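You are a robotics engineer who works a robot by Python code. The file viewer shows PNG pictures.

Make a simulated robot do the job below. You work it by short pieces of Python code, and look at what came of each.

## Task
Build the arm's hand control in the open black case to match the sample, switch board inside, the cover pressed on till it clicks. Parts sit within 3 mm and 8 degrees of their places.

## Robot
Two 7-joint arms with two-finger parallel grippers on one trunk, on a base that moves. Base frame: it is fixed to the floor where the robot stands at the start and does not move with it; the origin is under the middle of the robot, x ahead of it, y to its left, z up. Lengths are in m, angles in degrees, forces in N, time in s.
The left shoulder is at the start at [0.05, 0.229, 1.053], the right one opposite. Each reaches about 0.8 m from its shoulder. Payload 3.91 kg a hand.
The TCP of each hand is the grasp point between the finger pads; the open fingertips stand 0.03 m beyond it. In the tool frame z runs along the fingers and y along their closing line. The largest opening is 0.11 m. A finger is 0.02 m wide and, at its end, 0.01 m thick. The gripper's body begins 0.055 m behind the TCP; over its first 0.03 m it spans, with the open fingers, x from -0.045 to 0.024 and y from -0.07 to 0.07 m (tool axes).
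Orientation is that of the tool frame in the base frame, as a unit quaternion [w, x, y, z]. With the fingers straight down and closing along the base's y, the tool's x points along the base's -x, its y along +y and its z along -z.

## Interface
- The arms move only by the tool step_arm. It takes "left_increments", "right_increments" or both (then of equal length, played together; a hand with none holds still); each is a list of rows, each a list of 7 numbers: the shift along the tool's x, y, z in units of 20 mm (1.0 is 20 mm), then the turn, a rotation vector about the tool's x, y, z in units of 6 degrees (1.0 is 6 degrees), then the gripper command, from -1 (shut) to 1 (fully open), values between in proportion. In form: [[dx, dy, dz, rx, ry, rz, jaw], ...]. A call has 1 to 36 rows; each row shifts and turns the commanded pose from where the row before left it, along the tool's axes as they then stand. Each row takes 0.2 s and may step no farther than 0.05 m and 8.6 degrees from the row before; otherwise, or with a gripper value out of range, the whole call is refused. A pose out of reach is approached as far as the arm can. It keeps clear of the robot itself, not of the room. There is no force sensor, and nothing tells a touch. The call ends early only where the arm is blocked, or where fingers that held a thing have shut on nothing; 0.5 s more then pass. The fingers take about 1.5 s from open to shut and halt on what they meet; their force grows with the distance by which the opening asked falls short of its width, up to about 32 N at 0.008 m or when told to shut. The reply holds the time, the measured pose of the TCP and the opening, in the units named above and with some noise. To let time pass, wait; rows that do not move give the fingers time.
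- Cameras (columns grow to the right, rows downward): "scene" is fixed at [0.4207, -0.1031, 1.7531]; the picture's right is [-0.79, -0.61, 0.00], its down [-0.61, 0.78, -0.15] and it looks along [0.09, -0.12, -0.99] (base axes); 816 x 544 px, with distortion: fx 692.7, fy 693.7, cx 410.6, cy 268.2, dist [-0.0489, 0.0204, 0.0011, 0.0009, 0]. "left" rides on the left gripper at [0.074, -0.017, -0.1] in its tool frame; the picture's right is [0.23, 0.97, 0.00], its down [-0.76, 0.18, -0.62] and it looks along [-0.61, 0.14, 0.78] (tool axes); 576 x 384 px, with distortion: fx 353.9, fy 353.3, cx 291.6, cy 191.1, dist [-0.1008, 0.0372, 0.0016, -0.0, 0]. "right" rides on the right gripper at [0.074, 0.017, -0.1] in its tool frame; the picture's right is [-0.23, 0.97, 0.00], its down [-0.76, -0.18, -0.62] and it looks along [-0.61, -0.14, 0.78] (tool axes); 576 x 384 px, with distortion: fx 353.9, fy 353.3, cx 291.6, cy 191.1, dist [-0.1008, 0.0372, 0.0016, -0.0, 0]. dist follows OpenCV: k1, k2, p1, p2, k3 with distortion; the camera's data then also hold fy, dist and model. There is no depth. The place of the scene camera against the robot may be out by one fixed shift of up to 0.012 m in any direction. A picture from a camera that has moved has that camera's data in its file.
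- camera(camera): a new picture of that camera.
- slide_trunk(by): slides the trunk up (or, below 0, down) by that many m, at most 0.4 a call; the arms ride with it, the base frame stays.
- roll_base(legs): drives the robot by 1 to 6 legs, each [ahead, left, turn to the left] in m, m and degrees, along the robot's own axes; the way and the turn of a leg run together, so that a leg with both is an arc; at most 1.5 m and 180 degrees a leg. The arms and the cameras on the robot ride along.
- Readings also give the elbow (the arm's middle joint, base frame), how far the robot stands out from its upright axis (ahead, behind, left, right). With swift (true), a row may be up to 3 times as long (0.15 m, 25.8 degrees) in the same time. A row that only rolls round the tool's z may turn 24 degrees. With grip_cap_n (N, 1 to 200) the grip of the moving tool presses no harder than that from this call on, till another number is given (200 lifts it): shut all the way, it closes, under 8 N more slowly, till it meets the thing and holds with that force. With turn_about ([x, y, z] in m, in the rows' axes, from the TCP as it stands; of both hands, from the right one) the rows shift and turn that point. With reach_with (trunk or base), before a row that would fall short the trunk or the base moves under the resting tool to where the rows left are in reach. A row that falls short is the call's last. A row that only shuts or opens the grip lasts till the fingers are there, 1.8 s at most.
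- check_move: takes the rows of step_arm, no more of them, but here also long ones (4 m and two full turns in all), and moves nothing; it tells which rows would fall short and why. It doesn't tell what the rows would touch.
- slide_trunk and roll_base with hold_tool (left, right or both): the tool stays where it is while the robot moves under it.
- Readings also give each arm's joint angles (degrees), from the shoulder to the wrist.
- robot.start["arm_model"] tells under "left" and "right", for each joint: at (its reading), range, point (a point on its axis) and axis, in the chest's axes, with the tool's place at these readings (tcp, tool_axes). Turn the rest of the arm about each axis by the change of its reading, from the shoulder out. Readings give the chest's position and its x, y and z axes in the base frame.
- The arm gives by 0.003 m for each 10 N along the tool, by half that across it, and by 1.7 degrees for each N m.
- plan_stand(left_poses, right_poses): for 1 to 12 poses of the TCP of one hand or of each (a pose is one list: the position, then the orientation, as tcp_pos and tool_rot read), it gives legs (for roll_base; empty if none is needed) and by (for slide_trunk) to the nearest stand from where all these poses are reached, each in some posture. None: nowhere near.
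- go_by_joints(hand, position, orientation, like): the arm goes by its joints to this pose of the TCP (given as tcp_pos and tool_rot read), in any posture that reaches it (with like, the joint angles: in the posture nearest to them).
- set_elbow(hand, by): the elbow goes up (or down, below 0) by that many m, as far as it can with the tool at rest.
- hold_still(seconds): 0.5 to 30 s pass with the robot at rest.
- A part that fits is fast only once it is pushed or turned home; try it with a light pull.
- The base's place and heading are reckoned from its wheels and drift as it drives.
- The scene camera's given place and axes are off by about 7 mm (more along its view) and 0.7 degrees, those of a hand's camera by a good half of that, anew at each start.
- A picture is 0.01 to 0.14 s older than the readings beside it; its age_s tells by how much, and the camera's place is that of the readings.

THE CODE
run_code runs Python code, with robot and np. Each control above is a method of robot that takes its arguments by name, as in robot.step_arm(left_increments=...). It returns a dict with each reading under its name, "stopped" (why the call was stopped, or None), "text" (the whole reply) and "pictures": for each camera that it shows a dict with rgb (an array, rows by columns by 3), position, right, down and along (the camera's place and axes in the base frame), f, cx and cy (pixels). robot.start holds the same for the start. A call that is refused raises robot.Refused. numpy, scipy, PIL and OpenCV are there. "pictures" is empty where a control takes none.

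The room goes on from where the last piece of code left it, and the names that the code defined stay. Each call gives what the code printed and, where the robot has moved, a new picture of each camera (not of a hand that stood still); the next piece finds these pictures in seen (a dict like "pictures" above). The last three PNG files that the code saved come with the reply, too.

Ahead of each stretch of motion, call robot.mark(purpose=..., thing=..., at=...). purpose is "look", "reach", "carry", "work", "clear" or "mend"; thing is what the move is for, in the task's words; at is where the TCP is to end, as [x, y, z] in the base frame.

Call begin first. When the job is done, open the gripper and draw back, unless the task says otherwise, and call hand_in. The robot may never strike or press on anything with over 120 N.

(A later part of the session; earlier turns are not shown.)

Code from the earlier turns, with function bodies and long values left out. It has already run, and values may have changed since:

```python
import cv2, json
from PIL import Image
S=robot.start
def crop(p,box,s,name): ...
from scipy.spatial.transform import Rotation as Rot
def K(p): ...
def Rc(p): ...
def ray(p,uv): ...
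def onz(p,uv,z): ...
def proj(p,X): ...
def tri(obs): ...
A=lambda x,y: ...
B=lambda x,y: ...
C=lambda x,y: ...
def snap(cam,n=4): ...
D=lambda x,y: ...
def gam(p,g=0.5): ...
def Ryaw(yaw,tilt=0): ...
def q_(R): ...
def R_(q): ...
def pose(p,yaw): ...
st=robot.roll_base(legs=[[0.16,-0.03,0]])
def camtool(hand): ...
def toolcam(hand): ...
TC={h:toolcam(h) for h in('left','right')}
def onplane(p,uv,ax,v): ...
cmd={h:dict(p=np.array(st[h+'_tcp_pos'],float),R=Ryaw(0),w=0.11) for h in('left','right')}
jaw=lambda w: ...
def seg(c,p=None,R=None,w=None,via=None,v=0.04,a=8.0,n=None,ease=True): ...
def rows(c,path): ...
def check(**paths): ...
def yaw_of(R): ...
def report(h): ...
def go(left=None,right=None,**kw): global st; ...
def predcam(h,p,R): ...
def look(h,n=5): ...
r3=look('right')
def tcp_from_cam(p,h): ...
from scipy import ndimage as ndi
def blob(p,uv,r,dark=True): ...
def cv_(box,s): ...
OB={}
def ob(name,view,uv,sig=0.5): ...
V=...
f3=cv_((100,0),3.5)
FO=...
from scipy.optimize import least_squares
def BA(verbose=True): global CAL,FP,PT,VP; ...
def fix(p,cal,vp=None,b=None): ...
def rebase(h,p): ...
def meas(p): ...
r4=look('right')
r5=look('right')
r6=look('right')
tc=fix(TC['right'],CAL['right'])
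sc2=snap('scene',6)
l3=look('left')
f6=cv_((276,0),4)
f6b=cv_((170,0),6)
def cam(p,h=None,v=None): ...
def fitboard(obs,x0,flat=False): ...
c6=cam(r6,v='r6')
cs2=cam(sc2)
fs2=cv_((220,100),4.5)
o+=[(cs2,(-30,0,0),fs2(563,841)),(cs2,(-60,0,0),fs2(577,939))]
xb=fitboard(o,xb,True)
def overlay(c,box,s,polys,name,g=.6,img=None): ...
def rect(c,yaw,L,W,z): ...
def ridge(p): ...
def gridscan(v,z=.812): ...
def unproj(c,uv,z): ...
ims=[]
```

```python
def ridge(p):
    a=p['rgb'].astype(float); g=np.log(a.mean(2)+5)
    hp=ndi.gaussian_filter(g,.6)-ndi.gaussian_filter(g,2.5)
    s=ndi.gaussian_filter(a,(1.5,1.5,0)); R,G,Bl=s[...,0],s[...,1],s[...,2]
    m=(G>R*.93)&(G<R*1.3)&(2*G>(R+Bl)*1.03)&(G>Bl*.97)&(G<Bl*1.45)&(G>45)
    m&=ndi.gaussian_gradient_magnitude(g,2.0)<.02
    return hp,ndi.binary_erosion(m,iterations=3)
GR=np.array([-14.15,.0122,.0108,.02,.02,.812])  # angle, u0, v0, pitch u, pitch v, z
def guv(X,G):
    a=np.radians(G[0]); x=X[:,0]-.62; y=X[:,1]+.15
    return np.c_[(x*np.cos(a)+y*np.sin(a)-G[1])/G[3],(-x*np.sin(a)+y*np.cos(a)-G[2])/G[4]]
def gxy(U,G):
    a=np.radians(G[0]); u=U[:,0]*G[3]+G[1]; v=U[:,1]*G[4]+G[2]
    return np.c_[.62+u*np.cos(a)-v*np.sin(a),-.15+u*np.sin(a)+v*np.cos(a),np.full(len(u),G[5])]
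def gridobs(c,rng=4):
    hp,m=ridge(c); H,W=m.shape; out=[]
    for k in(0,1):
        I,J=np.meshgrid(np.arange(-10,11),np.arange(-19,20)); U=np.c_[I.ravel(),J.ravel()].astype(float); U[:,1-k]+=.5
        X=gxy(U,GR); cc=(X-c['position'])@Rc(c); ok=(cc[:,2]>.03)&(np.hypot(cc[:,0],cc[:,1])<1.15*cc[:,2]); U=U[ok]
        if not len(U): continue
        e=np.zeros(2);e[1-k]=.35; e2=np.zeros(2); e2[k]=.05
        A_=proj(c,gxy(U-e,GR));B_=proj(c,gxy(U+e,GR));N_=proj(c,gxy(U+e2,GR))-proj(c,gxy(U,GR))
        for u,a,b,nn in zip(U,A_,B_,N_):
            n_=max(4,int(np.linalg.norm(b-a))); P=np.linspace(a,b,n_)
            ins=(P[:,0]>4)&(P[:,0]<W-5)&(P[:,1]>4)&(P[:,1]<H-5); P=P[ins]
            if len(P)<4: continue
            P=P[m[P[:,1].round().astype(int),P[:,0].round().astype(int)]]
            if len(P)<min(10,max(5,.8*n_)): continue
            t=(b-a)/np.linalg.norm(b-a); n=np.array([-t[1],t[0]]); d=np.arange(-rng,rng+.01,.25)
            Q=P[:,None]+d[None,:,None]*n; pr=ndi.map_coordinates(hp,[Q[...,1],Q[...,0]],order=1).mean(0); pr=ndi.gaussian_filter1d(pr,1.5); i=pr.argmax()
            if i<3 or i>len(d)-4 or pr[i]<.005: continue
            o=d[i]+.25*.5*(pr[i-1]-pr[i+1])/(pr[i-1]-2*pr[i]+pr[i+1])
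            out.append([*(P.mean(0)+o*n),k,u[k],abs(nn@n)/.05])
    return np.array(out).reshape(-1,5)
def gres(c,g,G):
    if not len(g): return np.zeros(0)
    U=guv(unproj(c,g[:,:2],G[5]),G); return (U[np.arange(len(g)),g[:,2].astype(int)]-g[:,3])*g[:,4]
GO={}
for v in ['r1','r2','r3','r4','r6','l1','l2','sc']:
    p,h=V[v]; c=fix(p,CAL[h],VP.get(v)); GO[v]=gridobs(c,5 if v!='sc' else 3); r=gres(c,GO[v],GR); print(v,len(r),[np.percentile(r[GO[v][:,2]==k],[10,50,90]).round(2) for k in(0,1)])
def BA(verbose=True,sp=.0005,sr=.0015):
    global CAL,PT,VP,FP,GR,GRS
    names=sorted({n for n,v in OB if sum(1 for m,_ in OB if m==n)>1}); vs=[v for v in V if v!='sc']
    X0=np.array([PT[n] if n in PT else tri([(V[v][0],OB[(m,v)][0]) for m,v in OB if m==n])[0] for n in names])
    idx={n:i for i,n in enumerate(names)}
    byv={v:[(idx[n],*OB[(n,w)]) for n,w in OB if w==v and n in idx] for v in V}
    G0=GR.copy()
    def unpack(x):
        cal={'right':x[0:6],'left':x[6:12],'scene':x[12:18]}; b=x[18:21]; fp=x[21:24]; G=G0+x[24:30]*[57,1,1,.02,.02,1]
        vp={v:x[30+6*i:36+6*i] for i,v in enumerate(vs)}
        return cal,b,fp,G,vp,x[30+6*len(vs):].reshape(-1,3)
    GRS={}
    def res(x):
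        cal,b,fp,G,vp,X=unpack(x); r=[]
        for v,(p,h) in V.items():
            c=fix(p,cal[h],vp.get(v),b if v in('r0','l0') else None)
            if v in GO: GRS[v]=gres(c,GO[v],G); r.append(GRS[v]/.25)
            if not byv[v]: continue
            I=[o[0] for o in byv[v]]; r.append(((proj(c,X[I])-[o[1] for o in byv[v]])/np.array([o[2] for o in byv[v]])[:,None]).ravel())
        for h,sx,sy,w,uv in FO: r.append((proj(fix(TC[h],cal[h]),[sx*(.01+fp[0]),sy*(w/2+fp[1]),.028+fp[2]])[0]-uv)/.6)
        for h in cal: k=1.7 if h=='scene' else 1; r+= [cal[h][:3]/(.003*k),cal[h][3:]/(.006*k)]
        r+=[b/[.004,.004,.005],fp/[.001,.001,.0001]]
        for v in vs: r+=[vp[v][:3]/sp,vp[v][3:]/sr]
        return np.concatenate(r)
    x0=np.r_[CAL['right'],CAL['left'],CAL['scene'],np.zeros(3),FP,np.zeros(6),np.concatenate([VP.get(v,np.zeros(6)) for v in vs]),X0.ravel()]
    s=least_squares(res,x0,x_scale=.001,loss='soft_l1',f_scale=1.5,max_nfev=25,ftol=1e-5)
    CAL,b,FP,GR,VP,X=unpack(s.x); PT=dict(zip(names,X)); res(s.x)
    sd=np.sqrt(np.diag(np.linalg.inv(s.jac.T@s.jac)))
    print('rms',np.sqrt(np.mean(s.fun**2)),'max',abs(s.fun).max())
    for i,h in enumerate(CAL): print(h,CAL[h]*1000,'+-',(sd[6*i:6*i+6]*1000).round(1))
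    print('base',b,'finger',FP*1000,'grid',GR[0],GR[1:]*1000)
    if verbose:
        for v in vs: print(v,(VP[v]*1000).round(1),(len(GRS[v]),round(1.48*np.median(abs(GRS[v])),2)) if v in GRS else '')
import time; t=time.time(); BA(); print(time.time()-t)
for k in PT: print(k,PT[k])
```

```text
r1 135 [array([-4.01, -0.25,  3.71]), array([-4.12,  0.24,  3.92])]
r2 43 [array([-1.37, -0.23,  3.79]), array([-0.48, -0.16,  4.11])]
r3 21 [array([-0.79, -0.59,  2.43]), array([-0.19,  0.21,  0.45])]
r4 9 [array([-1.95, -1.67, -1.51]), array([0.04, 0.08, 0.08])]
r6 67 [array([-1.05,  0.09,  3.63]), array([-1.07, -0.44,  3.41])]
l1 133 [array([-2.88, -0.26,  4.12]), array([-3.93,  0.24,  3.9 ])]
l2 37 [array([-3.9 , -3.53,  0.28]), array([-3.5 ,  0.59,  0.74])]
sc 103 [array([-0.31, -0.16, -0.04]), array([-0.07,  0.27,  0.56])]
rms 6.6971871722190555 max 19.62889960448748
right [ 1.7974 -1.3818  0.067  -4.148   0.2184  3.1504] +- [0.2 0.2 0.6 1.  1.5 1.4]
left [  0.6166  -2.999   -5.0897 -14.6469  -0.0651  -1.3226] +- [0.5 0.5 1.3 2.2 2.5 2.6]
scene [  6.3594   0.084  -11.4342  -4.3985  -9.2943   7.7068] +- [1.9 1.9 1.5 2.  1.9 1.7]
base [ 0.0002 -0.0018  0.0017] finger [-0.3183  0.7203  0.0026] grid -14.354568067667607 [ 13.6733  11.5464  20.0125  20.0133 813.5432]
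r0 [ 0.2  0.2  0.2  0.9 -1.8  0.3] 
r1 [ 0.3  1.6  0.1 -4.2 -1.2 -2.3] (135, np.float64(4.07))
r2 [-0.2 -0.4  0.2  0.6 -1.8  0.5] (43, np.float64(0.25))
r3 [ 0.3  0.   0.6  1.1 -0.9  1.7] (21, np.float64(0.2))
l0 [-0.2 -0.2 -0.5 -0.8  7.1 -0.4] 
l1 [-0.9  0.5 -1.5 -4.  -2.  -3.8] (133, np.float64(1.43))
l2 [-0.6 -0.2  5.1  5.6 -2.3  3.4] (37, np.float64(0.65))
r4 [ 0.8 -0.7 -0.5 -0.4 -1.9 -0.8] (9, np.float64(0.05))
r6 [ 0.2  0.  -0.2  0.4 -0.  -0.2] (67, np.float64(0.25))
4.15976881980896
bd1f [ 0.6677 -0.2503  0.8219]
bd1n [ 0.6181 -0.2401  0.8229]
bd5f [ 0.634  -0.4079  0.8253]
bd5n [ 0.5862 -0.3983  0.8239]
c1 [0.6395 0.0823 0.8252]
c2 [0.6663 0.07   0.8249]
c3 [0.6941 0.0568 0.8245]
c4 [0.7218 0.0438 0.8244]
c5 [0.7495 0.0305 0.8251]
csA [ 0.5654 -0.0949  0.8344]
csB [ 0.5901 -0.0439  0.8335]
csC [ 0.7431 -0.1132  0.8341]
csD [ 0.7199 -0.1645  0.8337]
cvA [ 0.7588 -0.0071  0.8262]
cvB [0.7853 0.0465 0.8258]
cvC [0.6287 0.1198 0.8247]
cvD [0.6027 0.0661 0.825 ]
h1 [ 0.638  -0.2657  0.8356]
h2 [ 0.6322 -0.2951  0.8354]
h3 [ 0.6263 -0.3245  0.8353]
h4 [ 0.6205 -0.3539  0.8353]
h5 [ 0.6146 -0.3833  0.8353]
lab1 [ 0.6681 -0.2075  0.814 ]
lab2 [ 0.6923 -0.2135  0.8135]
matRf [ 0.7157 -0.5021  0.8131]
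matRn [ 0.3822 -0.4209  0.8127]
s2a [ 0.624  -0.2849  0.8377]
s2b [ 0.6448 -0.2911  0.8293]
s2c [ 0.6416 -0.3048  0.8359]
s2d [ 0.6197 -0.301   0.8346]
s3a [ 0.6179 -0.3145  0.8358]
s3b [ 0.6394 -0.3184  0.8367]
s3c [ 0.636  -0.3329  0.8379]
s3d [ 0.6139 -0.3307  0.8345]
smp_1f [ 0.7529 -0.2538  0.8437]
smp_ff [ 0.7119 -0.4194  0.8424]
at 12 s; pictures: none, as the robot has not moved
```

```python
GO={}; FP=np.zeros(3)
CAL={'right':np.array([2.1465,-2.0745,0.8151,-4.3519,-1.7058,-1.3597])/1e3,'left':np.array([0.6049,-1.4749,-2.6258,-0.2957,-2.6866,-3.654])/1e3,'scene':np.array([1.753,1.2655,-10.8911,-4.1424,-3.2142,4.0312])/1e3}; VP={}
c=cam(r6); hp,m=ridge(r6); ys,xs=np.nonzero(m); X=unproj(c,np.c_[xs,ys],.812); w=hp[ys,xs]; ph=[]
for k in(0,90):
    best=[]
    t=(X[:,0]-.62)*np.cos(np.radians(-14.1+k))+(X[:,1]+.15)*np.sin(np.radians(-14.1+k))
    for pt in np.arange(.015,.035,.0005):
        i=((t/pt)%1*50).astype(int)%50; H=np.bincount(i,w,50)/np.bincount(i,None,50); best.append((H.max(),pt,(H.argmax()+.5)/50*pt))
    print(sorted(best)[-2:]); ph.append(max(best))
GR=np.array([-14.1,ph[0][2],ph[1][2],ph[0][1],ph[1][1],.812])
for v in ['r1','r2','r3','r4','r6','l1','l2','sc']:
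    p,h=V[v]; c=fix(p,CAL[h],VP.get(v)); GO[v]=gridobs(c,5 if v!='sc' else 3); r=gres(c,GO[v],GR); print(v,len(r),[np.percentile(r[GO[v][:,2]==k],[10,50,90]).round(2) for k in(0,1)])
BA()
for k in PT: print(k,PT[k])
```

```text
[(np.float64(0.007858327799094008), np.float64(0.033500000000000016), np.float64(0.015075000000000007)), (np.float64(0.01756063110576953), np.float64(0.02500000000000001), np.float64(0.02325000000000001))]
[(np.float64(0.01150913679032865), np.float64(0.02550000000000001), np.float64(0.012495000000000004)), (np.float64(0.015593028700259833), np.float64(0.02500000000000001), np.float64(0.010750000000000003))]
r1 137 [array([-1.39, -0.99, -0.48]), array([-0.33,  0.02,  0.32])]
r2 73 [array([-2.49, -1.54, -1.27]), array([-0.39, -0.11,  0.41])]
r3 54 [array([-2.56, -2.28, -1.99]), array([-0.27,  0.11,  0.47])]
r4 20 [array([-4.27, -4.13, -3.97]), array([-0.06,  0.7 ,  1.39])]
r6 144 [array([-1.03,  0.29,  0.68]), array([-1.93, -0.48,  0.63])]
l1 197 [array([-1.37, -1.09, -0.78]), array([-0.22, -0.06,  0.21])]
l2 77 [array([-1.4 , -1.13, -0.95]), array([0.74, 1.15, 1.44])]
sc 320 [array([-1.05, -0.85, -0.64]), array([-0.08,  0.28,  0.59])]
rms 1.1903938794695312 max 18.487915796235942
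right [ 1.3569 -1.3908  0.5013 -3.2057  3.0296 -0.0095] +- [0.2 0.2 0.6 0.9 1.1 1.2]
left [ 0.8872 -0.6379 -3.484   1.0074 -2.9882 -3.1683] +- [0.3 0.3 0.8 1.3 1.5 1.5]
scene [ 7.0563  3.559  -9.879  -1.5362 -9.033   3.6584] +- [0.9 1.1 1.2 1.1 0.9 1.3]
base [ 0.     -0.0014  0.002 ] finger [-0.2872  0.5864  0.0025] grid -14.119523478562494 [ 22.1769  11.2793  24.9902  24.993  813.0304]
r0 [ 0.1 -0.2  0.2 -0.5 -1.2 -1. ] 
r1 [ 0.3  0.1 -0.4 -2.2 -0.4 -0.3] (137, np.float64(0.24))
r2 [-0.4 -0.2  0.1  0.1 -0.3  0.9] (73, np.float64(0.13))
r3 [-0.   0.7  0.4  0.3  0.1  1.3] (54, np.float64(0.19))
l0 [-0.1  0.2 -0.1  0.9  0.6  0.8] 
l1 [ 0.3  0.2 -0.1  0.1 -1.5  0.4] (197, np.float64(0.13))
l2 [ 0.2 -0.3  0.7 -1.   0.4 -0.8] (77, np.float64(0.13))
r4 [ 0.4 -0.2 -0.4  0.5 -1.1 -1.8] (20, np.float64(0.17))
r6 [-1.2 -0.2 -0.3  1.8  0.5 -0.2] (144, np.float64(0.16))
bd1f [ 0.6666 -0.2496  0.8213]
bd1n [ 0.6169 -0.2397  0.8222]
bd5f [ 0.6335 -0.4072  0.8248]
bd5n [ 0.5858 -0.3979  0.8233]
c1 [0.6367 0.0821 0.8246]
c2 [0.6635 0.0694 0.8245]
c3 [0.6909 0.0565 0.8242]
c4 [0.7179 0.0437 0.8242]
c5 [0.7451 0.0305 0.8245]
csA [ 0.5638 -0.0947  0.8339]
csB [ 0.5881 -0.0436  0.833 ]
csC [ 0.7406 -0.1124  0.834 ]
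csD [ 0.7178 -0.1637  0.8336]
cvA [ 0.7548 -0.0067  0.8251]
cvB [0.7805 0.0463 0.8249]
cvC [0.6259 0.1195 0.8241]
cvD [0.6001 0.0659 0.8249]
h1 [ 0.6371 -0.2652  0.8349]
h2 [ 0.6314 -0.2946  0.8347]
h3 [ 0.6256 -0.3241  0.8347]
h4 [ 0.6199 -0.3535  0.8348]
h5 [ 0.6141 -0.3829  0.8348]
lab1 [ 0.6667 -0.2069  0.8135]
lab2 [ 0.6902 -0.2126  0.8134]
matRf [ 0.7155 -0.5008  0.8128]
matRn [ 0.3821 -0.4213  0.8126]
s2a [ 0.6231 -0.2844  0.8371]
s2b [ 0.644  -0.2906  0.8284]
s2c [ 0.6409 -0.3042  0.8354]
s2d [ 0.619  -0.3005  0.8341]
s3a [ 0.6172 -0.314   0.8354]
s3b [ 0.6388 -0.3178  0.8364]
s3c [ 0.6354 -0.3323  0.8375]
s3d [ 0.6133 -0.3301  0.8341]
smp_1f [ 0.7517 -0.2527  0.843 ]
smp_ff [ 0.7116 -0.4186  0.8417]
at 12 s; pictures: none, as the robot has not moved
```

```python
def regrid(vs):
    for v in vs:
        p,h=V[v]; c=fix(p,CAL[h],VP.get(v)); g=gridobs(c,3); r=gres(c,g,GR); GO[v]=g[abs(r)<1]
regrid(list(GO)); BA()
def loc(p,quiet=False):
    h=p['hand']; vp=np.zeros(6)
    for rng in(6,3):
        g=gridobs(fix(p,CAL[h],vp),rng)
        f=lambda x:np.r_[gres(fix(p,CAL[h],x),g,GR)/.25,x[:3]/.0006,x[3:]/.0015]
        s=least_squares(f,vp,x_scale=.001,loss='soft_l1' if rng==6 else 'cauchy',f_scale=2.); vp=s.x
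    c=fix(p,CAL[h],vp); t=fix(TC[h],CAL[h]); R=Rc(c)@Rc(t).T; x=c['position']-R@t['position']; R=Rot.from_matrix(R)
    c['tcp']=x; c['R']=R; c['vp']=vp
    if not quiet: print('loc',h,x,'yaw',round(yaw_of(R),2),'z',R.apply([0,0,1]),'vs cmd mm',((x-p['cmd']['p'])*1000).round(1),'vp',(vp*1000).round(1),'n',len(g),'res',round(1.48*np.median(abs(gres(c,g,GR))),2))
    return c
for p in(r3,r4,r5): loc(p)
c6=loc(r6); cs2=fix(sc2,CAL['scene'])
o=[(c6,(m[0]-30,m[1],m[2]),f6b(*u)) for m,u in [((0,0,0),(594,280)),((30,0,0),(660,598)),((-8,-11,0),(449,210)),((-8,11,0),(707,161)),((8,11,0),(741,348)),((8,-11,0),(493,395)),((22,-11,0),(528,542)),((22,11,0),(764,496)),((38,11,0),(793,654)),((38,-11,0),(564,696)),((-22,-11,0),(404,42))]]
o+=[(cs2,(-30,0,0),fs2(563,841)),(cs2,(-60,0,0),fs2(577,939))]
xb=fitboard(o,xb,True)
for z in (.832,.833,.834):
    a,b,c_,d=[onz(c6,f6(*u),z) for u in [(604,872),(925,753),(222,3),(779,3)]]
    print(z,a,b,np.linalg.norm(a-b),(a+b)/2)
print([PT[k] for k in('csA','csB','csC','csD')])
CC=np.array([.6526,-.1037]); CY=-24.2
Rb=Rot.from_euler('z',xb[3],degrees=True)
overlay(c6,(190,0,530,230),4,[rect(CC,CY,.168,.056,.8335),rect(CC,CY,.164,.052,.815),rect(xb,xb[3],.162,.05,xb[2]-.012),rect(xb,xb[3],.016,.022,xb[2]-.012)],'a.png',.5)
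cl=loc(l3); overlay(cl,(0,0,130,200),7,[rect(CC,CY,.168,.056,.8335),rect(CC,CY,.164,.052,.815),rect(CC,CY,.164,.052,.8335),rect(CC,CY,.168,.056,.813)],'b.png',.5)
```

```text
rms 0.6150802677779403 max 3.293679261752044
right [ 1.3828 -1.4504  0.4269 -3.6578  2.8913  0.0542] +- [0.2 0.2 0.6 0.8 1.1 1.1]
left [ 0.7781 -0.7258 -3.4709  0.4683 -2.6346 -3.021 ] +- [0.3 0.3 0.8 1.2 1.5 1.5]
scene [ 6.9098  3.4504 -9.9864 -1.6121 -8.9081  3.7378] +- [0.9 1.1 1.2 1.1 0.9 1.3]
base [-0.0001 -0.0014  0.0019] finger [-0.2817  0.6065  0.0026] grid -14.127332703724145 [ 22.2267  11.2827  24.9951  24.9962 813.0416]
r0 [ 0.1 -0.2  0.2 -0.4 -1.1 -0.9] 
r1 [ 0.3  0.2 -0.3 -2.4 -0.2 -0.4] (137, np.float64(0.21))
r2 [-0.4 -0.2  0.1  0.3 -0.3  0.8] (74, np.float64(0.13))
r3 [-0.   0.5  0.5  1.1 -0.3  1.3] (53, np.float64(0.16))
l0 [-0.1  0.2 -0.1  0.8  0.6  0.8] 
l1 [ 0.3  0.2  0.   0.  -1.3  0.4] (205, np.float64(0.14))
l2 [ 0.1 -0.3  0.5 -1.   0.3 -0.8] (75, np.float64(0.14))
r4 [ 0.6 -0.2 -0.5  0.  -0.4 -1.5] (29, np.float64(0.19))
r6 [-1.3 -0.1 -0.4  1.6 -0.2 -0.1] (140, np.float64(0.15))
loc right [ 0.6293 -0.3266  0.9164] yaw -100.0 z [-0.0002 -0.0026 -1.    ] vs cmd mm [1.3 0.4 1.4] vp [-0.   0.5  0.6  1.3 -0.4  1.2] n 53 res 0.17
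loc right [ 0.6252 -0.3243  0.8525] yaw -100.86 z [ 0.0033  0.0085 -1.    ] vs cmd mm [-0.1  0.7 -0. ] vp [ 0.6 -0.1 -0.5 -0.3 -0.3 -1.1] n 29 res 0.2
loc right [ 0.6249 -0.3243  0.8524] yaw -100.89 z [ 0.0029  0.0086 -1.    ] vs cmd mm [-0.4  0.7 -0.1] vp [ 0.5 -0.2 -0.6  0.3 -0.5 -1.6] n 34 res 0.21
loc right [ 0.5849 -0.1499  0.915 ] yaw -39.73 z [-0.0005  0.0074 -1.    ] vs cmd mm [-0.1  0.1  0. ] vp [-1.3 -0.2 -0.4  1.9  0.  -0.1] n 144 res 0.17
fit [  0.5853  -0.1574   0.8274 -42.6006   0.       0.    ] rms 0.29847227666282644
0.832 [ 0.7196 -0.1643  0.832 ] [ 0.7431 -0.1127  0.832 ] 0.056701816856078675 [ 0.7313 -0.1385  0.832 ]
0.833 [ 0.7186 -0.1639  0.833 ] [ 0.742  -0.1126  0.833 ] 0.05639073324361313 [ 0.7303 -0.1383  0.833 ]
0.834 [ 0.7176 -0.1635  0.834 ] [ 0.7408 -0.1125  0.834 ] 0.05607964963114761 [ 0.7292 -0.138   0.834 ]
[array([ 0.5638, -0.0948,  0.834 ]), array([ 0.5882, -0.0436,  0.833 ]), array([ 0.7407, -0.1125,  0.8341]), array([ 0.7179, -0.1637,  0.8336])]
loc left [0.6986 0.1101 0.9909] yaw -39.74 z [-0.0013  0.0022 -1.    ] vs cmd mm [-1.4  0.1  0.9] vp [ 0.  -0.2  0.5 -1.3  0.  -0.6] n 72 res 0.16
at 12 s; pictures: a.png, b.png
```

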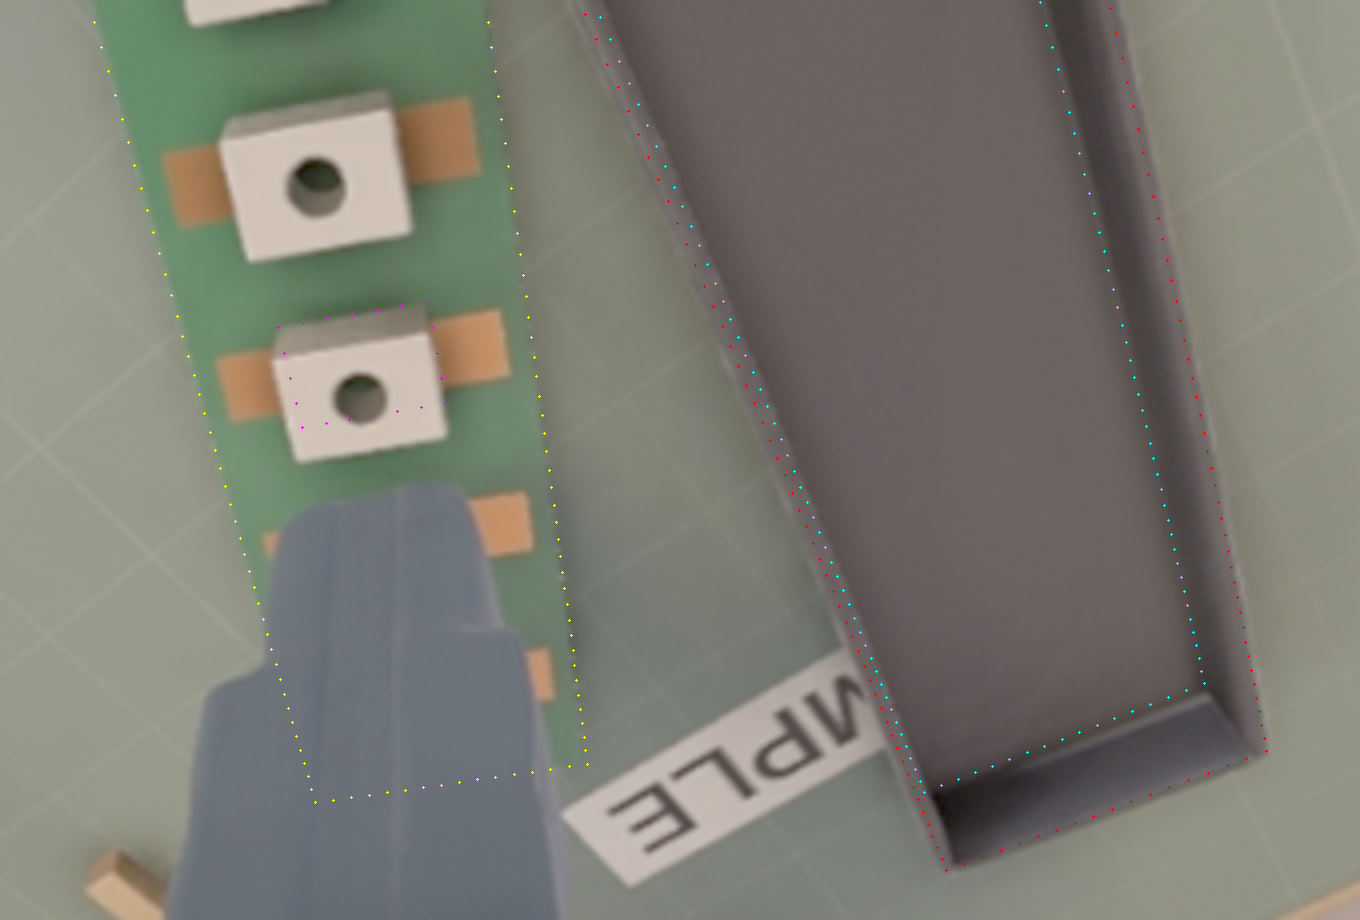

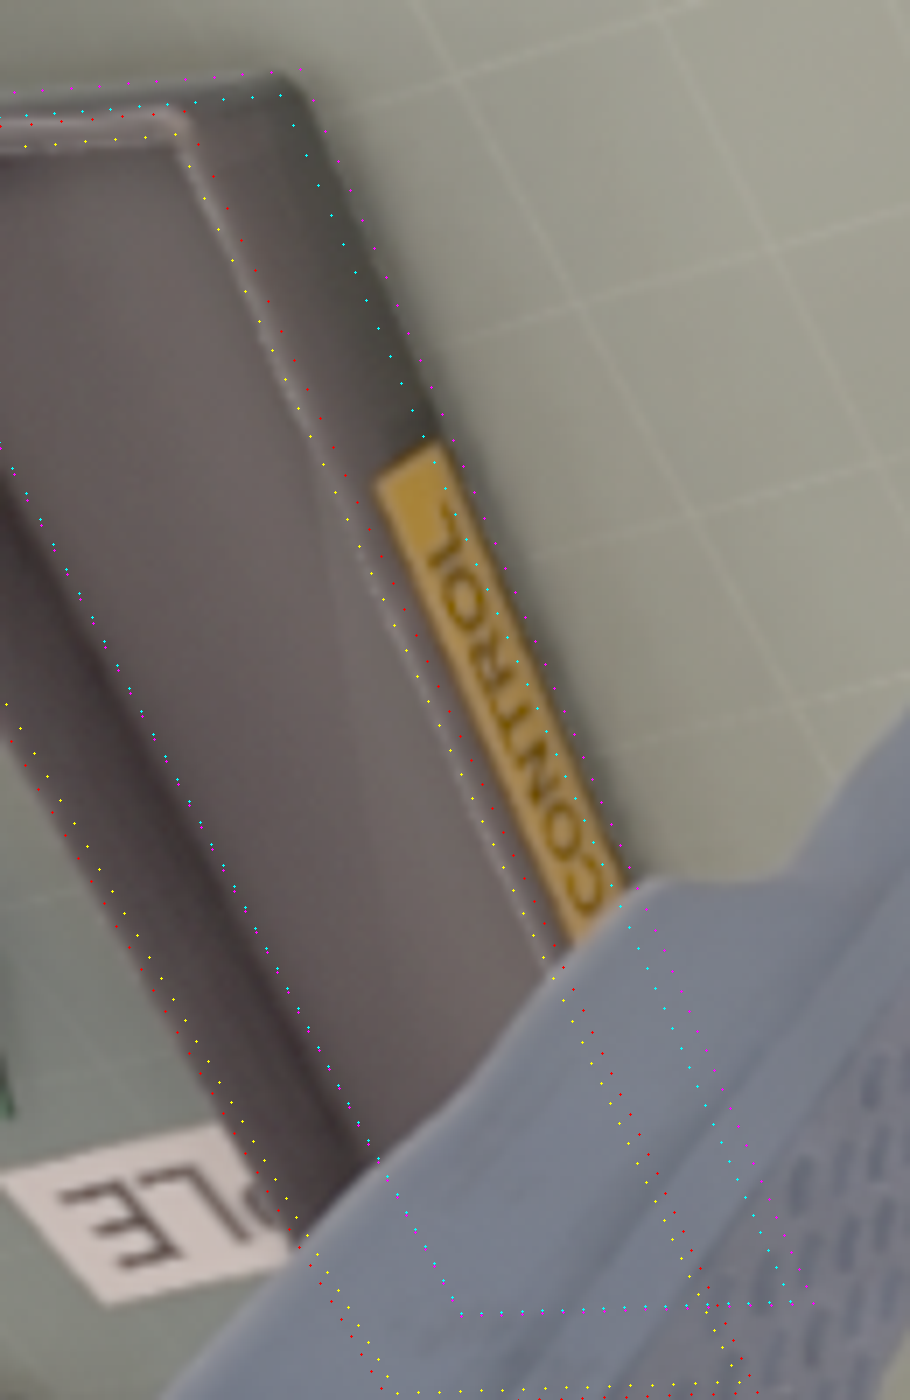

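```python
cmd['right'].update(p=c6['tcp'].copy(),R=c6['R'])
tgt=(.5853,-.1574,.8443)
robot.mark(purpose="mend",thing="switch board",at=list(tgt))
P=seg(cmd['right'],(.5853,-.1574,.865),Ryaw(-42.6),w=.034,n=5)+seg(dict(p=np.array((.5853,-.1574,.865)),R=Ryaw(-42.6),w=.034),tgt,n=3)
go(right=P)
r7=look('right'); c7=loc(r7)
overlay(c7,(180,0,400,270),4,[rect(xb,xb[3],.162,.05,xb[2]-.012),rect(xb,xb[3],.016,.022,xb[2])],'a.png',.6)
```

```text
right pos [ 0.5836 -0.1581  0.8597] err mm [-1.7 -0.7 15.4] rot err [-0.11  0.04 -0.04] w 0.034 j [-66.7, 146.6, 61.0, 108.9, -75.8, 69.5, -69.4]
t 13.4 stopped None chest [0.1598, -0.0305, 1.0528]
loc right [ 0.5845 -0.1587  0.86  ] yaw -42.54 z [ 0.0007  0.0021 -1.    ] vs cmd mm [-0.8 -1.3 15.7] vp [-1.2 -0.2 -0.1 -0.2 -0.1  0.8] n 62 res 0.21
at 13 s; pictures: scene, right, a.png
```

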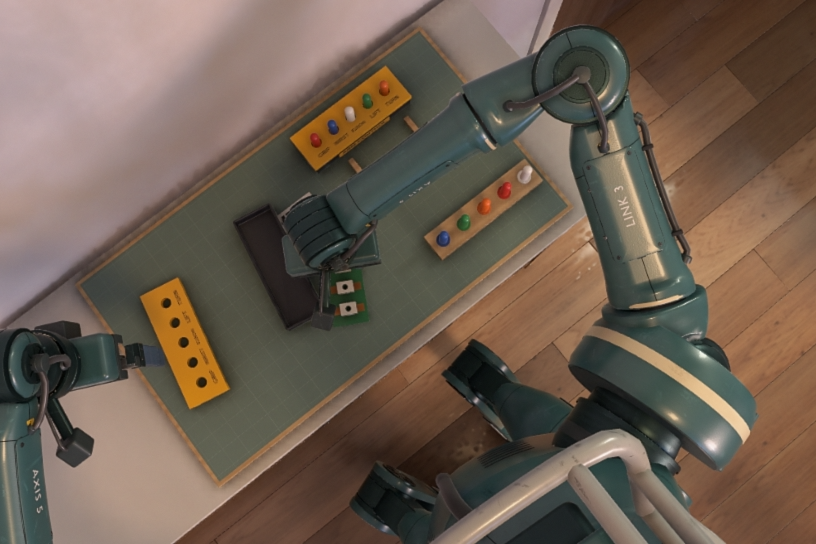

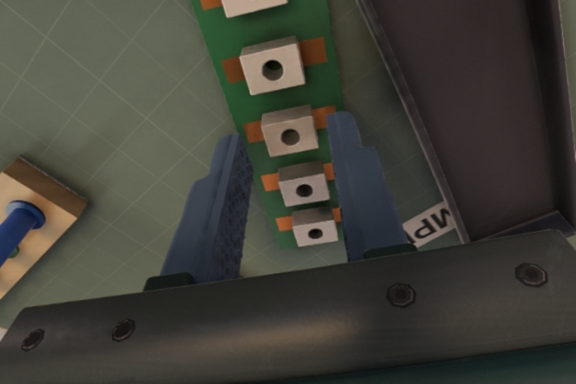

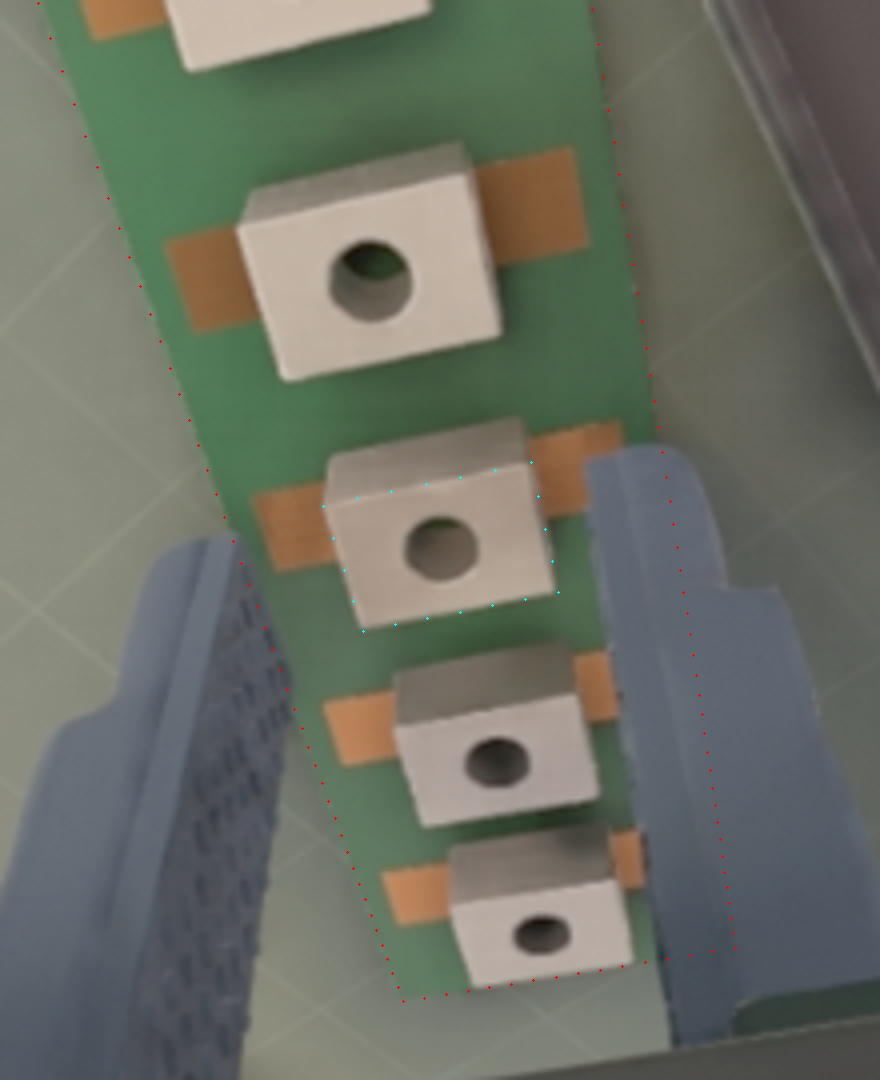

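```python
print(st['text'])
print([np.round(q['p'],4) for q in P])
c=dict(cmd['right']); c['p']=c7['tcp']
print(robot.check_move(right_increments=rows(c,seg(c,tgt,n=3)))['text'])
```

```text
clock: 13.4
left_tcp_pos: [0.6986, 0.1103, 0.9908]
left_tool_rot: [-0.002, 0.34, 0.94, 0.001]
left_gripper_width: 0.1098
left_joint angles: [102.5, 25.6, -86.5, 72.8, -81.7, 101.9, -171.5]
left_elbow: [0.4903, 0.3155, 1.1177]
right_tcp_pos: [0.5836, -0.1581, 0.8597]
right_tool_rot: [0.0, 0.363, 0.932, 0.001]
right_gripper_width: 0.034
right_joint angles: [-66.7, 146.6, 61.0, 108.9, -75.8, 69.5, -69.4]
right_elbow: [0.4593, -0.4157, 1.1509]
right hand out of reach, approached as far as the arm can: row 7 (row 7: joint 1, 2 at its end (1 is at the shoulder); short by 0.011 m and 0.0 degrees)
right joints allow a turn about the tool's z of: [240.0, -100.0]
trunk travel left (down, up): [-0.272, 0.231]
robot x, y, heading: [0.1591, -0.0304, 0.2]
stands out: [0.595, 0.295, 0.41, 0.454]
chest position: [0.1598, -0.0305, 1.0528]
chest axes: [[1.0, 0.0022, 0.0], [-0.0022, 1.0, 0.0], [0.0, 0.0, 1.0]]
[array([ 0.585 , -0.1508,  0.9088]), array([ 0.5851, -0.1527,  0.8963]), array([ 0.5852, -0.1546,  0.8838]), array([ 0.5853, -0.1565,  0.8713]), array([ 0.5853, -0.1574,  0.865 ]), array([ 0.5853, -0.1574,  0.8598]), array([ 0.5853, -0.1574,  0.8495]), array([ 0.5853, -0.1574,  0.8443])]
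right hand would fall short: row 2 (row 2: joint 1, 2 at its end (1 is at the shoulder); short by 0.009 m and 0.0 degrees; another posture of the arm reaches the last pose; with reach_with the robot looks for a place from which the rows are in reach)
at 13 s; pictures: scene
```

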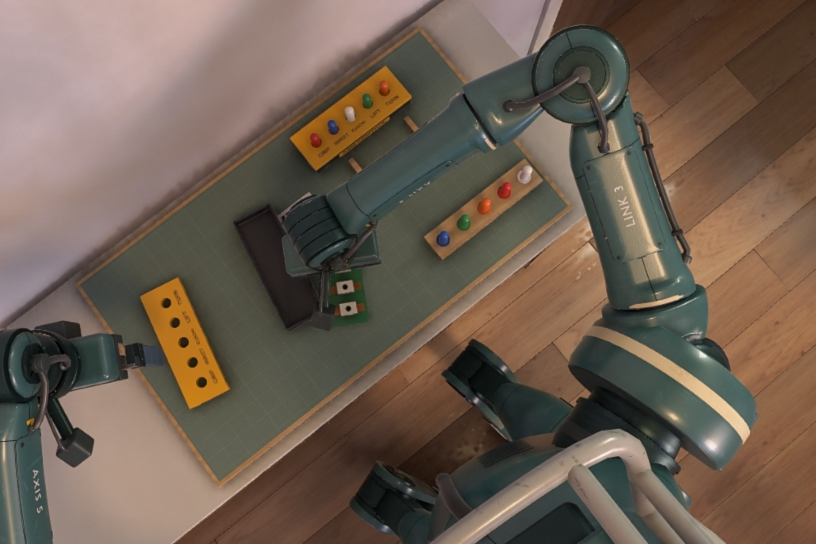

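```python
AM=S['arm_model']; chest=np.array(st['chest position'])
def FK(h,q):
    m=AM[h]; R=np.eye(3); t=np.zeros(3); pts=[]
    for i in range(7):
        p=np.array(m['point'][i]); pts.append(R@p+t+chest)
        a=np.array(m['axis'][i]); Ri=Rot.from_rotvec(a/np.linalg.norm(a)*np.radians(q[i]-m['at'][i])).as_matrix()
        t=R@(p-Ri@p)+t; R=R@Ri
    return R@m['tcp']+t+chest,Rot.from_matrix(R@np.array(m['tool_axes']).T),np.array(pts)
def IK(h,p,R,q0,ez=None):
    def f(q):
        x,r,pts=FK(h,q); return np.r_[(x-p)*1000,np.degrees((r.inv()*R).as_rotvec())*5,(q-q0)*.003,[] if ez is None else [(pts[3][2]-ez)*100]]
    s=least_squares(f,np.array(q0,float)); return s.x
qn=np.array(st['right_joint angles']); print(FK('right',qn)[0])
q0=np.array([113,33,-119,109,-76,70,-69.])
for ez in(1.15,1.08,1.0):
    print('elbow z',ez)
    for p,y in [((.585,-.157,.844),-42),((.585,-.157,.98),-42),((.652,-.104,.846),-24),((.707,-.128,.86),-55),((.598,-.079,.86),-55),((.465,-.413,.86),-55),((.465,-.413,.93),-55),((.498,-.272,.86),-55)]:
        print(p,IK('right',np.array(p),Ryaw(y),q0,ez).round())
for pa in [(.57,-.18,.97),(.52,-.25,1.0)]:
    qa=IK('right',np.array(pa),Ryaw(-42.6),qn,1.18); qb=IK('right',np.array((.575,-.165,.97)),Ryaw(-42.6),q0,1.10)
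    print(qa.round(),qb.round())
    for s in np.linspace(0,1,9):
        x,r,pts=FK('right',qa+(qb-qa)*s); print(x,r.apply([0,0,1]).round(2),pts[3])
```

```text
[ 0.5843 -0.1601  0.8602]
elbow z 1.15
(0.585, -0.157, 0.844) [ 113.   32. -122.  108.  -76.   66.  -70.]
(0.585, -0.157, 0.98) [112.  36. -96. 104. -71.  93. -70.]
(0.652, -0.104, 0.846) [ 111.   17. -123.   87.  -67.   66.  -97.]
(0.707, -0.128, 0.86) [ 111.   14. -127.   73.  -59.   69.  -79.]
(0.598, -0.079, 0.86) [ 111.   19. -116.   99.  -72.   69.  -53.]
(0.465, -0.413, 0.86) [  6. 109. -17. 129. -81.  70. -91.]
(0.465, -0.413, 0.93) [ 17. 109. -12. 128. -73.  83. -93.]
(0.498, -0.272, 0.86) [ 128.   59. -135.  131.  -82.   70.  -61.]
elbow z 1.08
(0.585, -0.157, 0.844) [  97.   37. -102.  108.  -87.   81.  -67.]
(0.585, -0.157, 0.98) [ 95.  35. -74. 104. -81. 107. -67.]
(0.652, -0.104, 0.846) [  96.   23. -102.   87.  -84.   81.  -92.]
(0.707, -0.128, 0.86) [  96.   20. -100.   73.  -82.   84.  -73.]
(0.598, -0.079, 0.86) [ 96.  23. -98.  99. -85.  84. -50.]
(0.465, -0.413, 0.86) [ 35.  96. -39. 129. -88.  84. -90.]
(0.465, -0.413, 0.93) [ 39.  95. -27. 128. -79.  97. -90.]
(0.498, -0.272, 0.86) [ 103.   66. -105.  131.  -88.   84.  -60.]
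elbow z 1.0
(0.585, -0.157, 0.844) [ 77.  37. -78. 108. -98.  97. -68.]
(0.585, -0.157, 0.98) [ 77.  27. -51. 104. -95. 125. -66.]
(0.652, -0.104, 0.846) [  79.   23.  -77.   87. -101.   98.  -93.]
(0.707, -0.128, 0.86) [  79.   19.  -72.   73. -105.  101.  -74.]
(0.598, -0.079, 0.86) [ 79.  22. -77.  99. -99. 100. -51.]
(0.465, -0.413, 0.86) [ 161.  101. -156.  129.  -95.  100.  -90.]
(0.465, -0.413, 0.93) [ 186.  101. -165.  128.  -86.  113.  -87.]
(0.498, -0.272, 0.86) [ 66.  64. -64. 131. -95. 100. -61.]
[-58. 140.  71. 110. -66.  85. -73.] [100.  38. -82. 108. -78. 101. -66.]
[ 0.57 -0.18  0.97] [ 0.  0. -1.] [ 0.4258 -0.4431  1.18  ]
[ 0.5828 -0.3084  1.0076] [ 0.09 -0.08 -0.99] [ 0.3442 -0.4957  1.2033]
[ 0.5584 -0.4059  1.0178] [ 0.12 -0.04 -0.99] [ 0.2702 -0.5364  1.1801]
[ 0.5332 -0.451   0.9919] [ 0.13  0.1  -0.99] [ 0.2278 -0.5617  1.1227]
[ 0.532  -0.4378  0.9522] [ 0.12  0.28 -0.95] [ 0.2304 -0.5695  1.0548]
[ 0.5519 -0.3775  0.928 ] [ 0.05  0.42 -0.91] [ 0.2758 -0.5591  1.0041]
[ 0.5721 -0.2938  0.9303] [-0.04  0.43 -0.9 ] [ 0.3466 -0.5317  0.9921]
[ 0.5779 -0.215   0.9487] [-0.08  0.29 -0.95] [ 0.4168 -0.4897  1.0266]
[ 0.575 -0.165  0.97 ] [ 0.  0. -1.] [ 0.4607 -0.4365  1.1   ]
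[-47. 125.  67. 120. -63.  90. -77.] [100.  38. -82. 108. -78. 101. -66.]
[ 0.52 -0.25  1.  ] [ 0. -0. -1.] [ 0.3564 -0.5021  1.18  ]
[ 0.5228 -0.3341  1.0132] [ 0.06  0.01 -1.  ] [ 0.2889 -0.5357  1.1711]
[ 0.5128 -0.3903  1.0048] [ 0.09  0.11 -0.99] [ 0.2413 -0.5586  1.1307]
[ 0.51   -0.4073  0.9786] [ 0.1   0.25 -0.96] [ 0.2266 -0.569   1.0738]
[ 0.5229 -0.3838  0.9515] [ 0.07  0.39 -0.92] [ 0.2485 -0.566   1.0199]
[ 0.5446 -0.3296  0.9385] [ 0.01  0.47 -0.88] [ 0.2999 -0.5497  0.9881]
[ 0.5622 -0.2619  0.9422] [-0.07  0.43 -0.9 ] [ 0.3652 -0.5212  0.9907]
[ 0.5701 -0.2013  0.9548] [-0.08  0.27 -0.96] [ 0.4247 -0.4827  1.0305]
[ 0.575 -0.165  0.97 ] [ 0.  0. -1.] [ 0.4607 -0.4365  1.1   ]
at 13 s; pictures: none, as the robot has not moved
```

```python
cmd['right'].update(p=c7['tcp'].copy(),R=c7['R'])
def go(left=None,right=None,**kw):
    global st
    paths={h:p for h,p in(('left',left),('right',right)) if p}
    args={h+'_increments':rows(cmd[h],p) for h,p in paths.items()}
    t=robot.check_move(**args)['text']
    if 'every row is in reach' not in t: raise RuntimeError(t)
    st=robot.step_arm(**args,**kw)
    for h,p in paths.items(): cmd[h]=dict(p[-1]); report(h)
    print('t',st['clock'],'stopped',st['stopped'],'chest',st['chest position'])
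    known=('clock','left_','right_','trunk travel','robot x','stands out','chest')
    for ln in st['text'].split('\n'):
        if not ln.startswith(known): print('!!',ln)
    return st
robot.mark(purpose="mend",thing="switch board",at=[.5853,-.1574,.97])
go(right=seg(cmd['right'],(.58,-.17,.98),Ryaw(-42.6)))
st=robot.go_by_joints(hand='right',position=[.5853,-.1574,.97],orientation=[float(x) for x in q_(Ryaw(-42.6))],like=[103,36,-87,106,-77,98,-67])
print(st['text'])
cmd['right'].update(p=np.array([.5853,-.1574,.97]),R=Ryaw(-42.6))
r8=look('right'); c8=loc(r8)
```

```text
right pos [ 0.581  -0.1703  0.9784] err mm [ 1.  -0.3 -1.6] rot err [-0.11  0.04 -0.04] w 0.034 j [-54.6, 143.6, 67.6, 106.1, -63.1, 82.9, -74.9]
t 15.4 stopped None chest [0.1599, -0.0305, 1.0522]
!! right joints allow a turn about the tool's z of: [250.0, -100.0]
clock: 20.8
left_tcp_pos: [0.6986, 0.1103, 0.9908]
left_tool_rot: [-0.002, 0.34, 0.94, 0.001]
left_gripper_width: 0.1098
left_joint angles: [102.4, 25.6, -86.3, 72.8, -81.8, 102.0, -171.5]
left_elbow: [0.4903, 0.3155, 1.1177]
right_tcp_pos: [0.5845, -0.1573, 0.9693]
right_tool_rot: [-0.001, 0.363, 0.932, 0.002]
right_gripper_width: 0.034
right_joint angles: [101.5, 36.9, -84.5, 105.0, -77.7, 99.3, -67.6]
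right_elbow: [0.465, -0.43, 1.1076]
trunk travel left (down, up): [-0.272, 0.231]
robot x, y, heading: [0.1591, -0.0303, 0.2]
stands out: [0.595, 0.295, 0.41, 0.46]
chest position: [0.1598, -0.0305, 1.0529]
chest axes: [[1.0, 0.0022, 0.0], [-0.0022, 1.0, -0.0001], [0.0, 0.0001, 1.0]]
loc right [ 0.5856 -0.1577  0.9699] yaw -42.66 z [-0.0025  0.0061 -1.    ] vs cmd mm [ 0.3 -0.3 -0.1] vp [-0.7  0.   0.4  0.7 -0.6  1.2] n 147 res 0.16
at 21 s; pictures: scene, right
```

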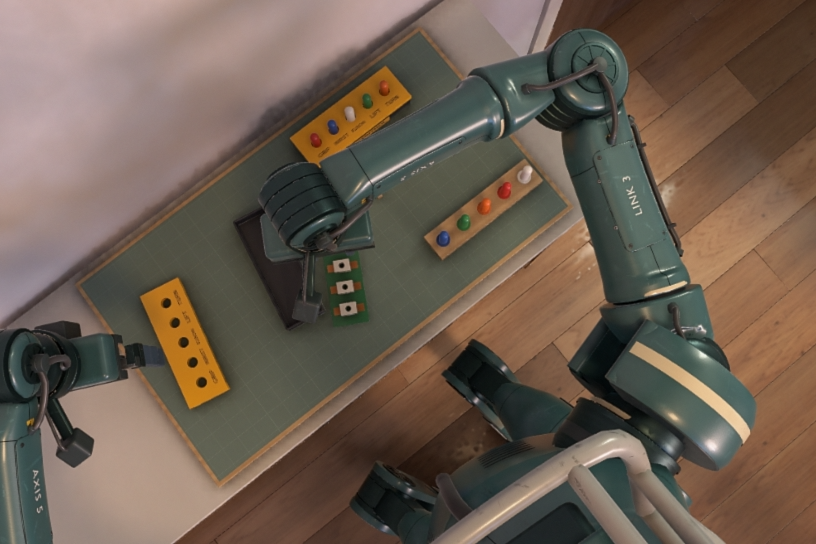

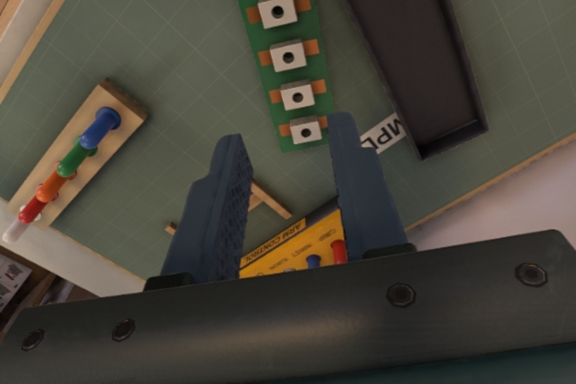

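```python
def W(p,y,w=.03): return dict(p=np.array(p,float),R=Ryaw(y),w=w)
route=[W(tgt,-42.6),W((.585,-.157,.875),-42.6),W((.6526,-.1037,.875),-24.2),W((.6526,-.1037,.845),-24.2),W((.6526,-.1037,.92),-24.2)]
for a,b in [((.473,-.377),(.707,-.128)),((.498,-.272),(.68,-.116)),((.465,-.412),(.6526,-.1037))]:
    route+=[W((*a,.92),-55),W((*a,.86),-55),W((*a,.92),-55),W((*b,.92),-55),W((*b,.86),-55),W((*b,.92),-55)]
check(right=route)
cmd['right']['p']=c8['tcp'].copy()
robot.mark(purpose="mend",thing="switch board",at=list(tgt))
P=seg(cmd['right'],(.5853,-.1574,.8445),v=.025)
go(right=P)
r9=look('right'); c9=loc(r9)
print('h3 in tool',c9['R'].inv().apply(xb[:3]-c9['tcp'])*1000)
overlay(c9,(180,0,400,270),4,[rect(xb,xb[3],.162,.05,xb[2]-.012),rect(xb,xb[3],.016,.022,xb[2])],'a.png',.6)
```

```text
every row is in reach
right pos [ 0.5851 -0.1562  0.8437] err mm [-0.2  1.2 -0.8] rot err [-0.04 -0.11  0.11] w 0.034 j [90.1, 37.8, -93.5, 108.5, -91.2, 86.8, -66.5]
t 22.7 stopped None chest [0.1597, -0.0306, 1.0525]
!! right joints allow a turn about the tool's z of: [240.0, -100.0]
loc right [ 0.5854 -0.1569  0.8443] yaw -42.79 z [ 0.0016 -0.0004 -1.    ] vs cmd mm [ 0.1  0.5 -0.2] vp [-0.7  0.5 -0.4  0.3  0.8  0.6] n 48 res 0.27
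h3 in tool [-0.1654 -0.4344 16.9018]
at 23 s; pictures: scene, right, a.png
```

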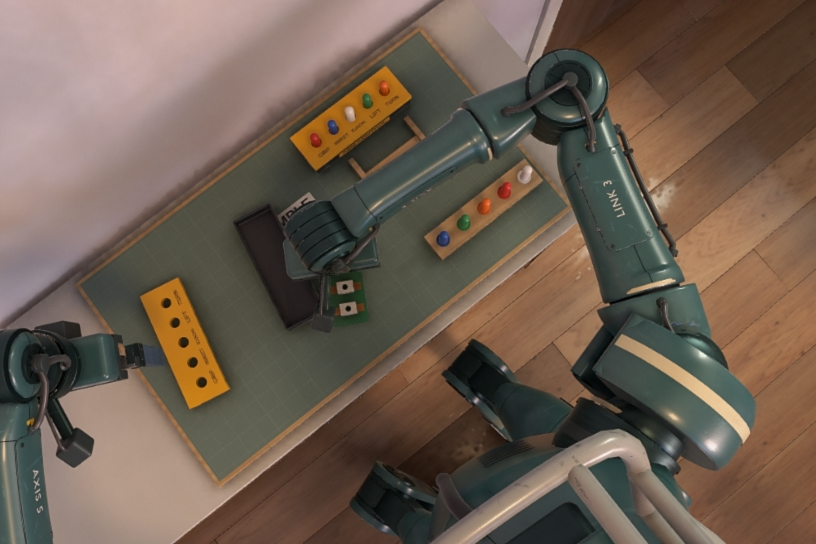

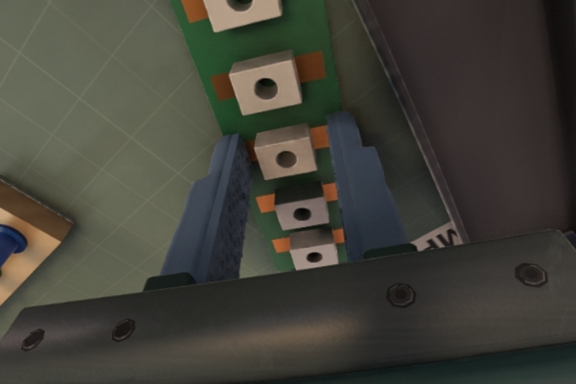

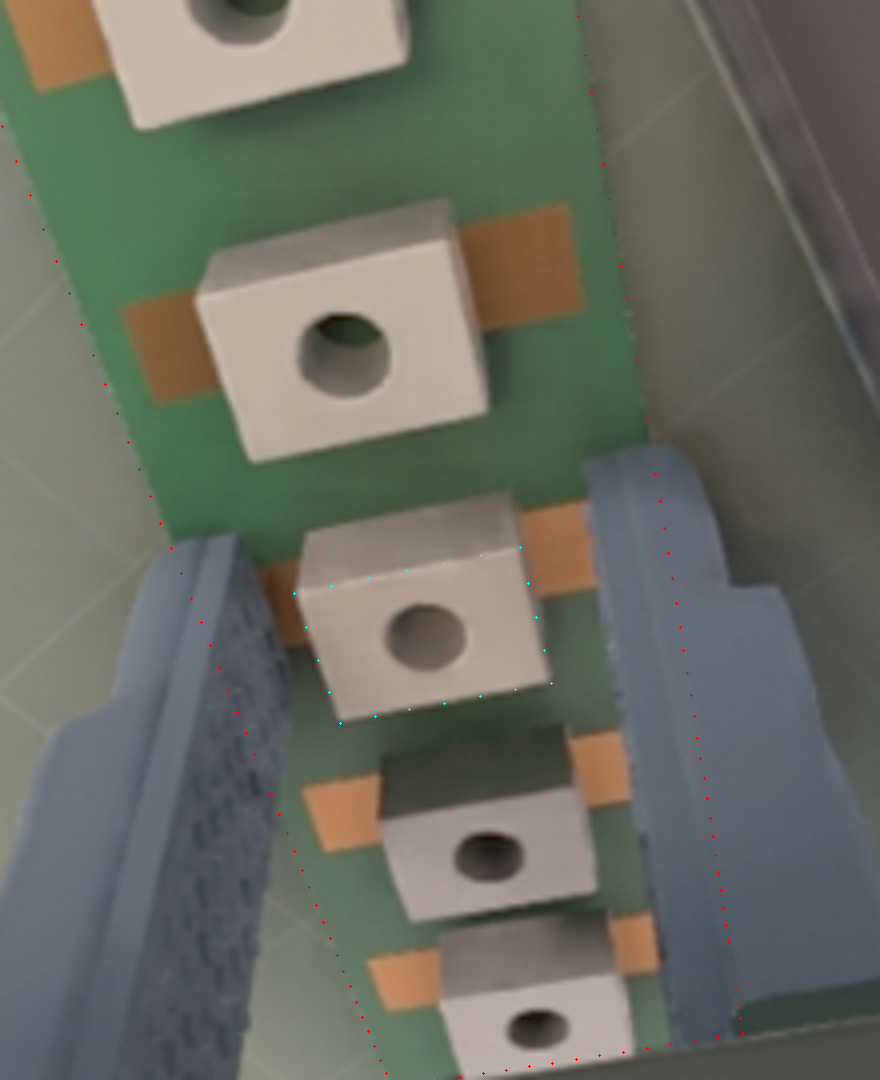

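```python
go(right=seg(cmd['right'],w=0,n=1),grip_cap_n=200)
r10=look('right')
robot.mark(purpose="carry",thing="switch board",at=[.6526,-.1037,.847])
go(right=seg(cmd['right'],(.5853,-.1574,.874),v=.012))
r11=look('right'); c11=loc(r11)
def track(a,b,uv,r=14):
    u,v=int(round(uv[0])),int(round(uv[1])); ga=a['rgb'].astype(np.float32).mean(2); gb=b['rgb'].astype(np.float32).mean(2)
    T=ga[v-r:v+r+1,u-r:u+r+1]; M=np.array([[1,0,u-r],[0,1,v-r]],np.float32)
    try: cc,M=cv2.findTransformECC(T,gb,M,cv2.MOTION_TRANSLATION,(3,100,1e-5),None,3)
    except Exception as e: return None
    return np.round([M[0,2]-(u-r),M[1,2]-(v-r),cc],2)
for u in[(266,88),(286,159),(302,214)]: print(track(r9,r10,u),track(r10,r11,u))
```

```text
right pos [ 0.585  -0.1563  0.8438] err mm [-0.3  1.1 -0.7] rot err [-0.04 -0.11  0.11] w 0.0217 j [90.1, 37.8, -93.5, 108.5, -91.2, 86.8, -66.4]
t 23.2 stopped None chest [0.1598, -0.0305, 1.0525]
!! right joints allow a turn about the tool's z of: [240.0, -100.0]
right pos [ 0.5838 -0.1564  0.8739] err mm [-1.5  1.  -0.1] rot err [-0.04 -0.11  0.11] w 0.0214 j [92.8, 37.9, -91.2, 108.6, -88.0, 89.8, -66.5]
t 24.3 stopped None chest [0.1598, -0.0305, 1.0525]
!! right joints allow a turn about the tool's z of: [240.0, -100.0]
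loc right [ 0.5851 -0.1569  0.8737] yaw -42.77 z [ 0.0027 -0.0013 -1.    ] vs cmd mm [-0.2  0.5 -0.3] vp [-2.3  0.1  0.2 -0.2  1.1 -0.4] n 78 res 0.21
[ 1.37 -0.38  1.  ] [-0.08  0.02  1.  ]
[ 1.3  -0.18  0.98] [-0.12 -0.08  1.  ]
[ 0.87 -0.29  0.98] [-0.12 -0.01  1.  ]
at 24 s; pictures: scene, right
```

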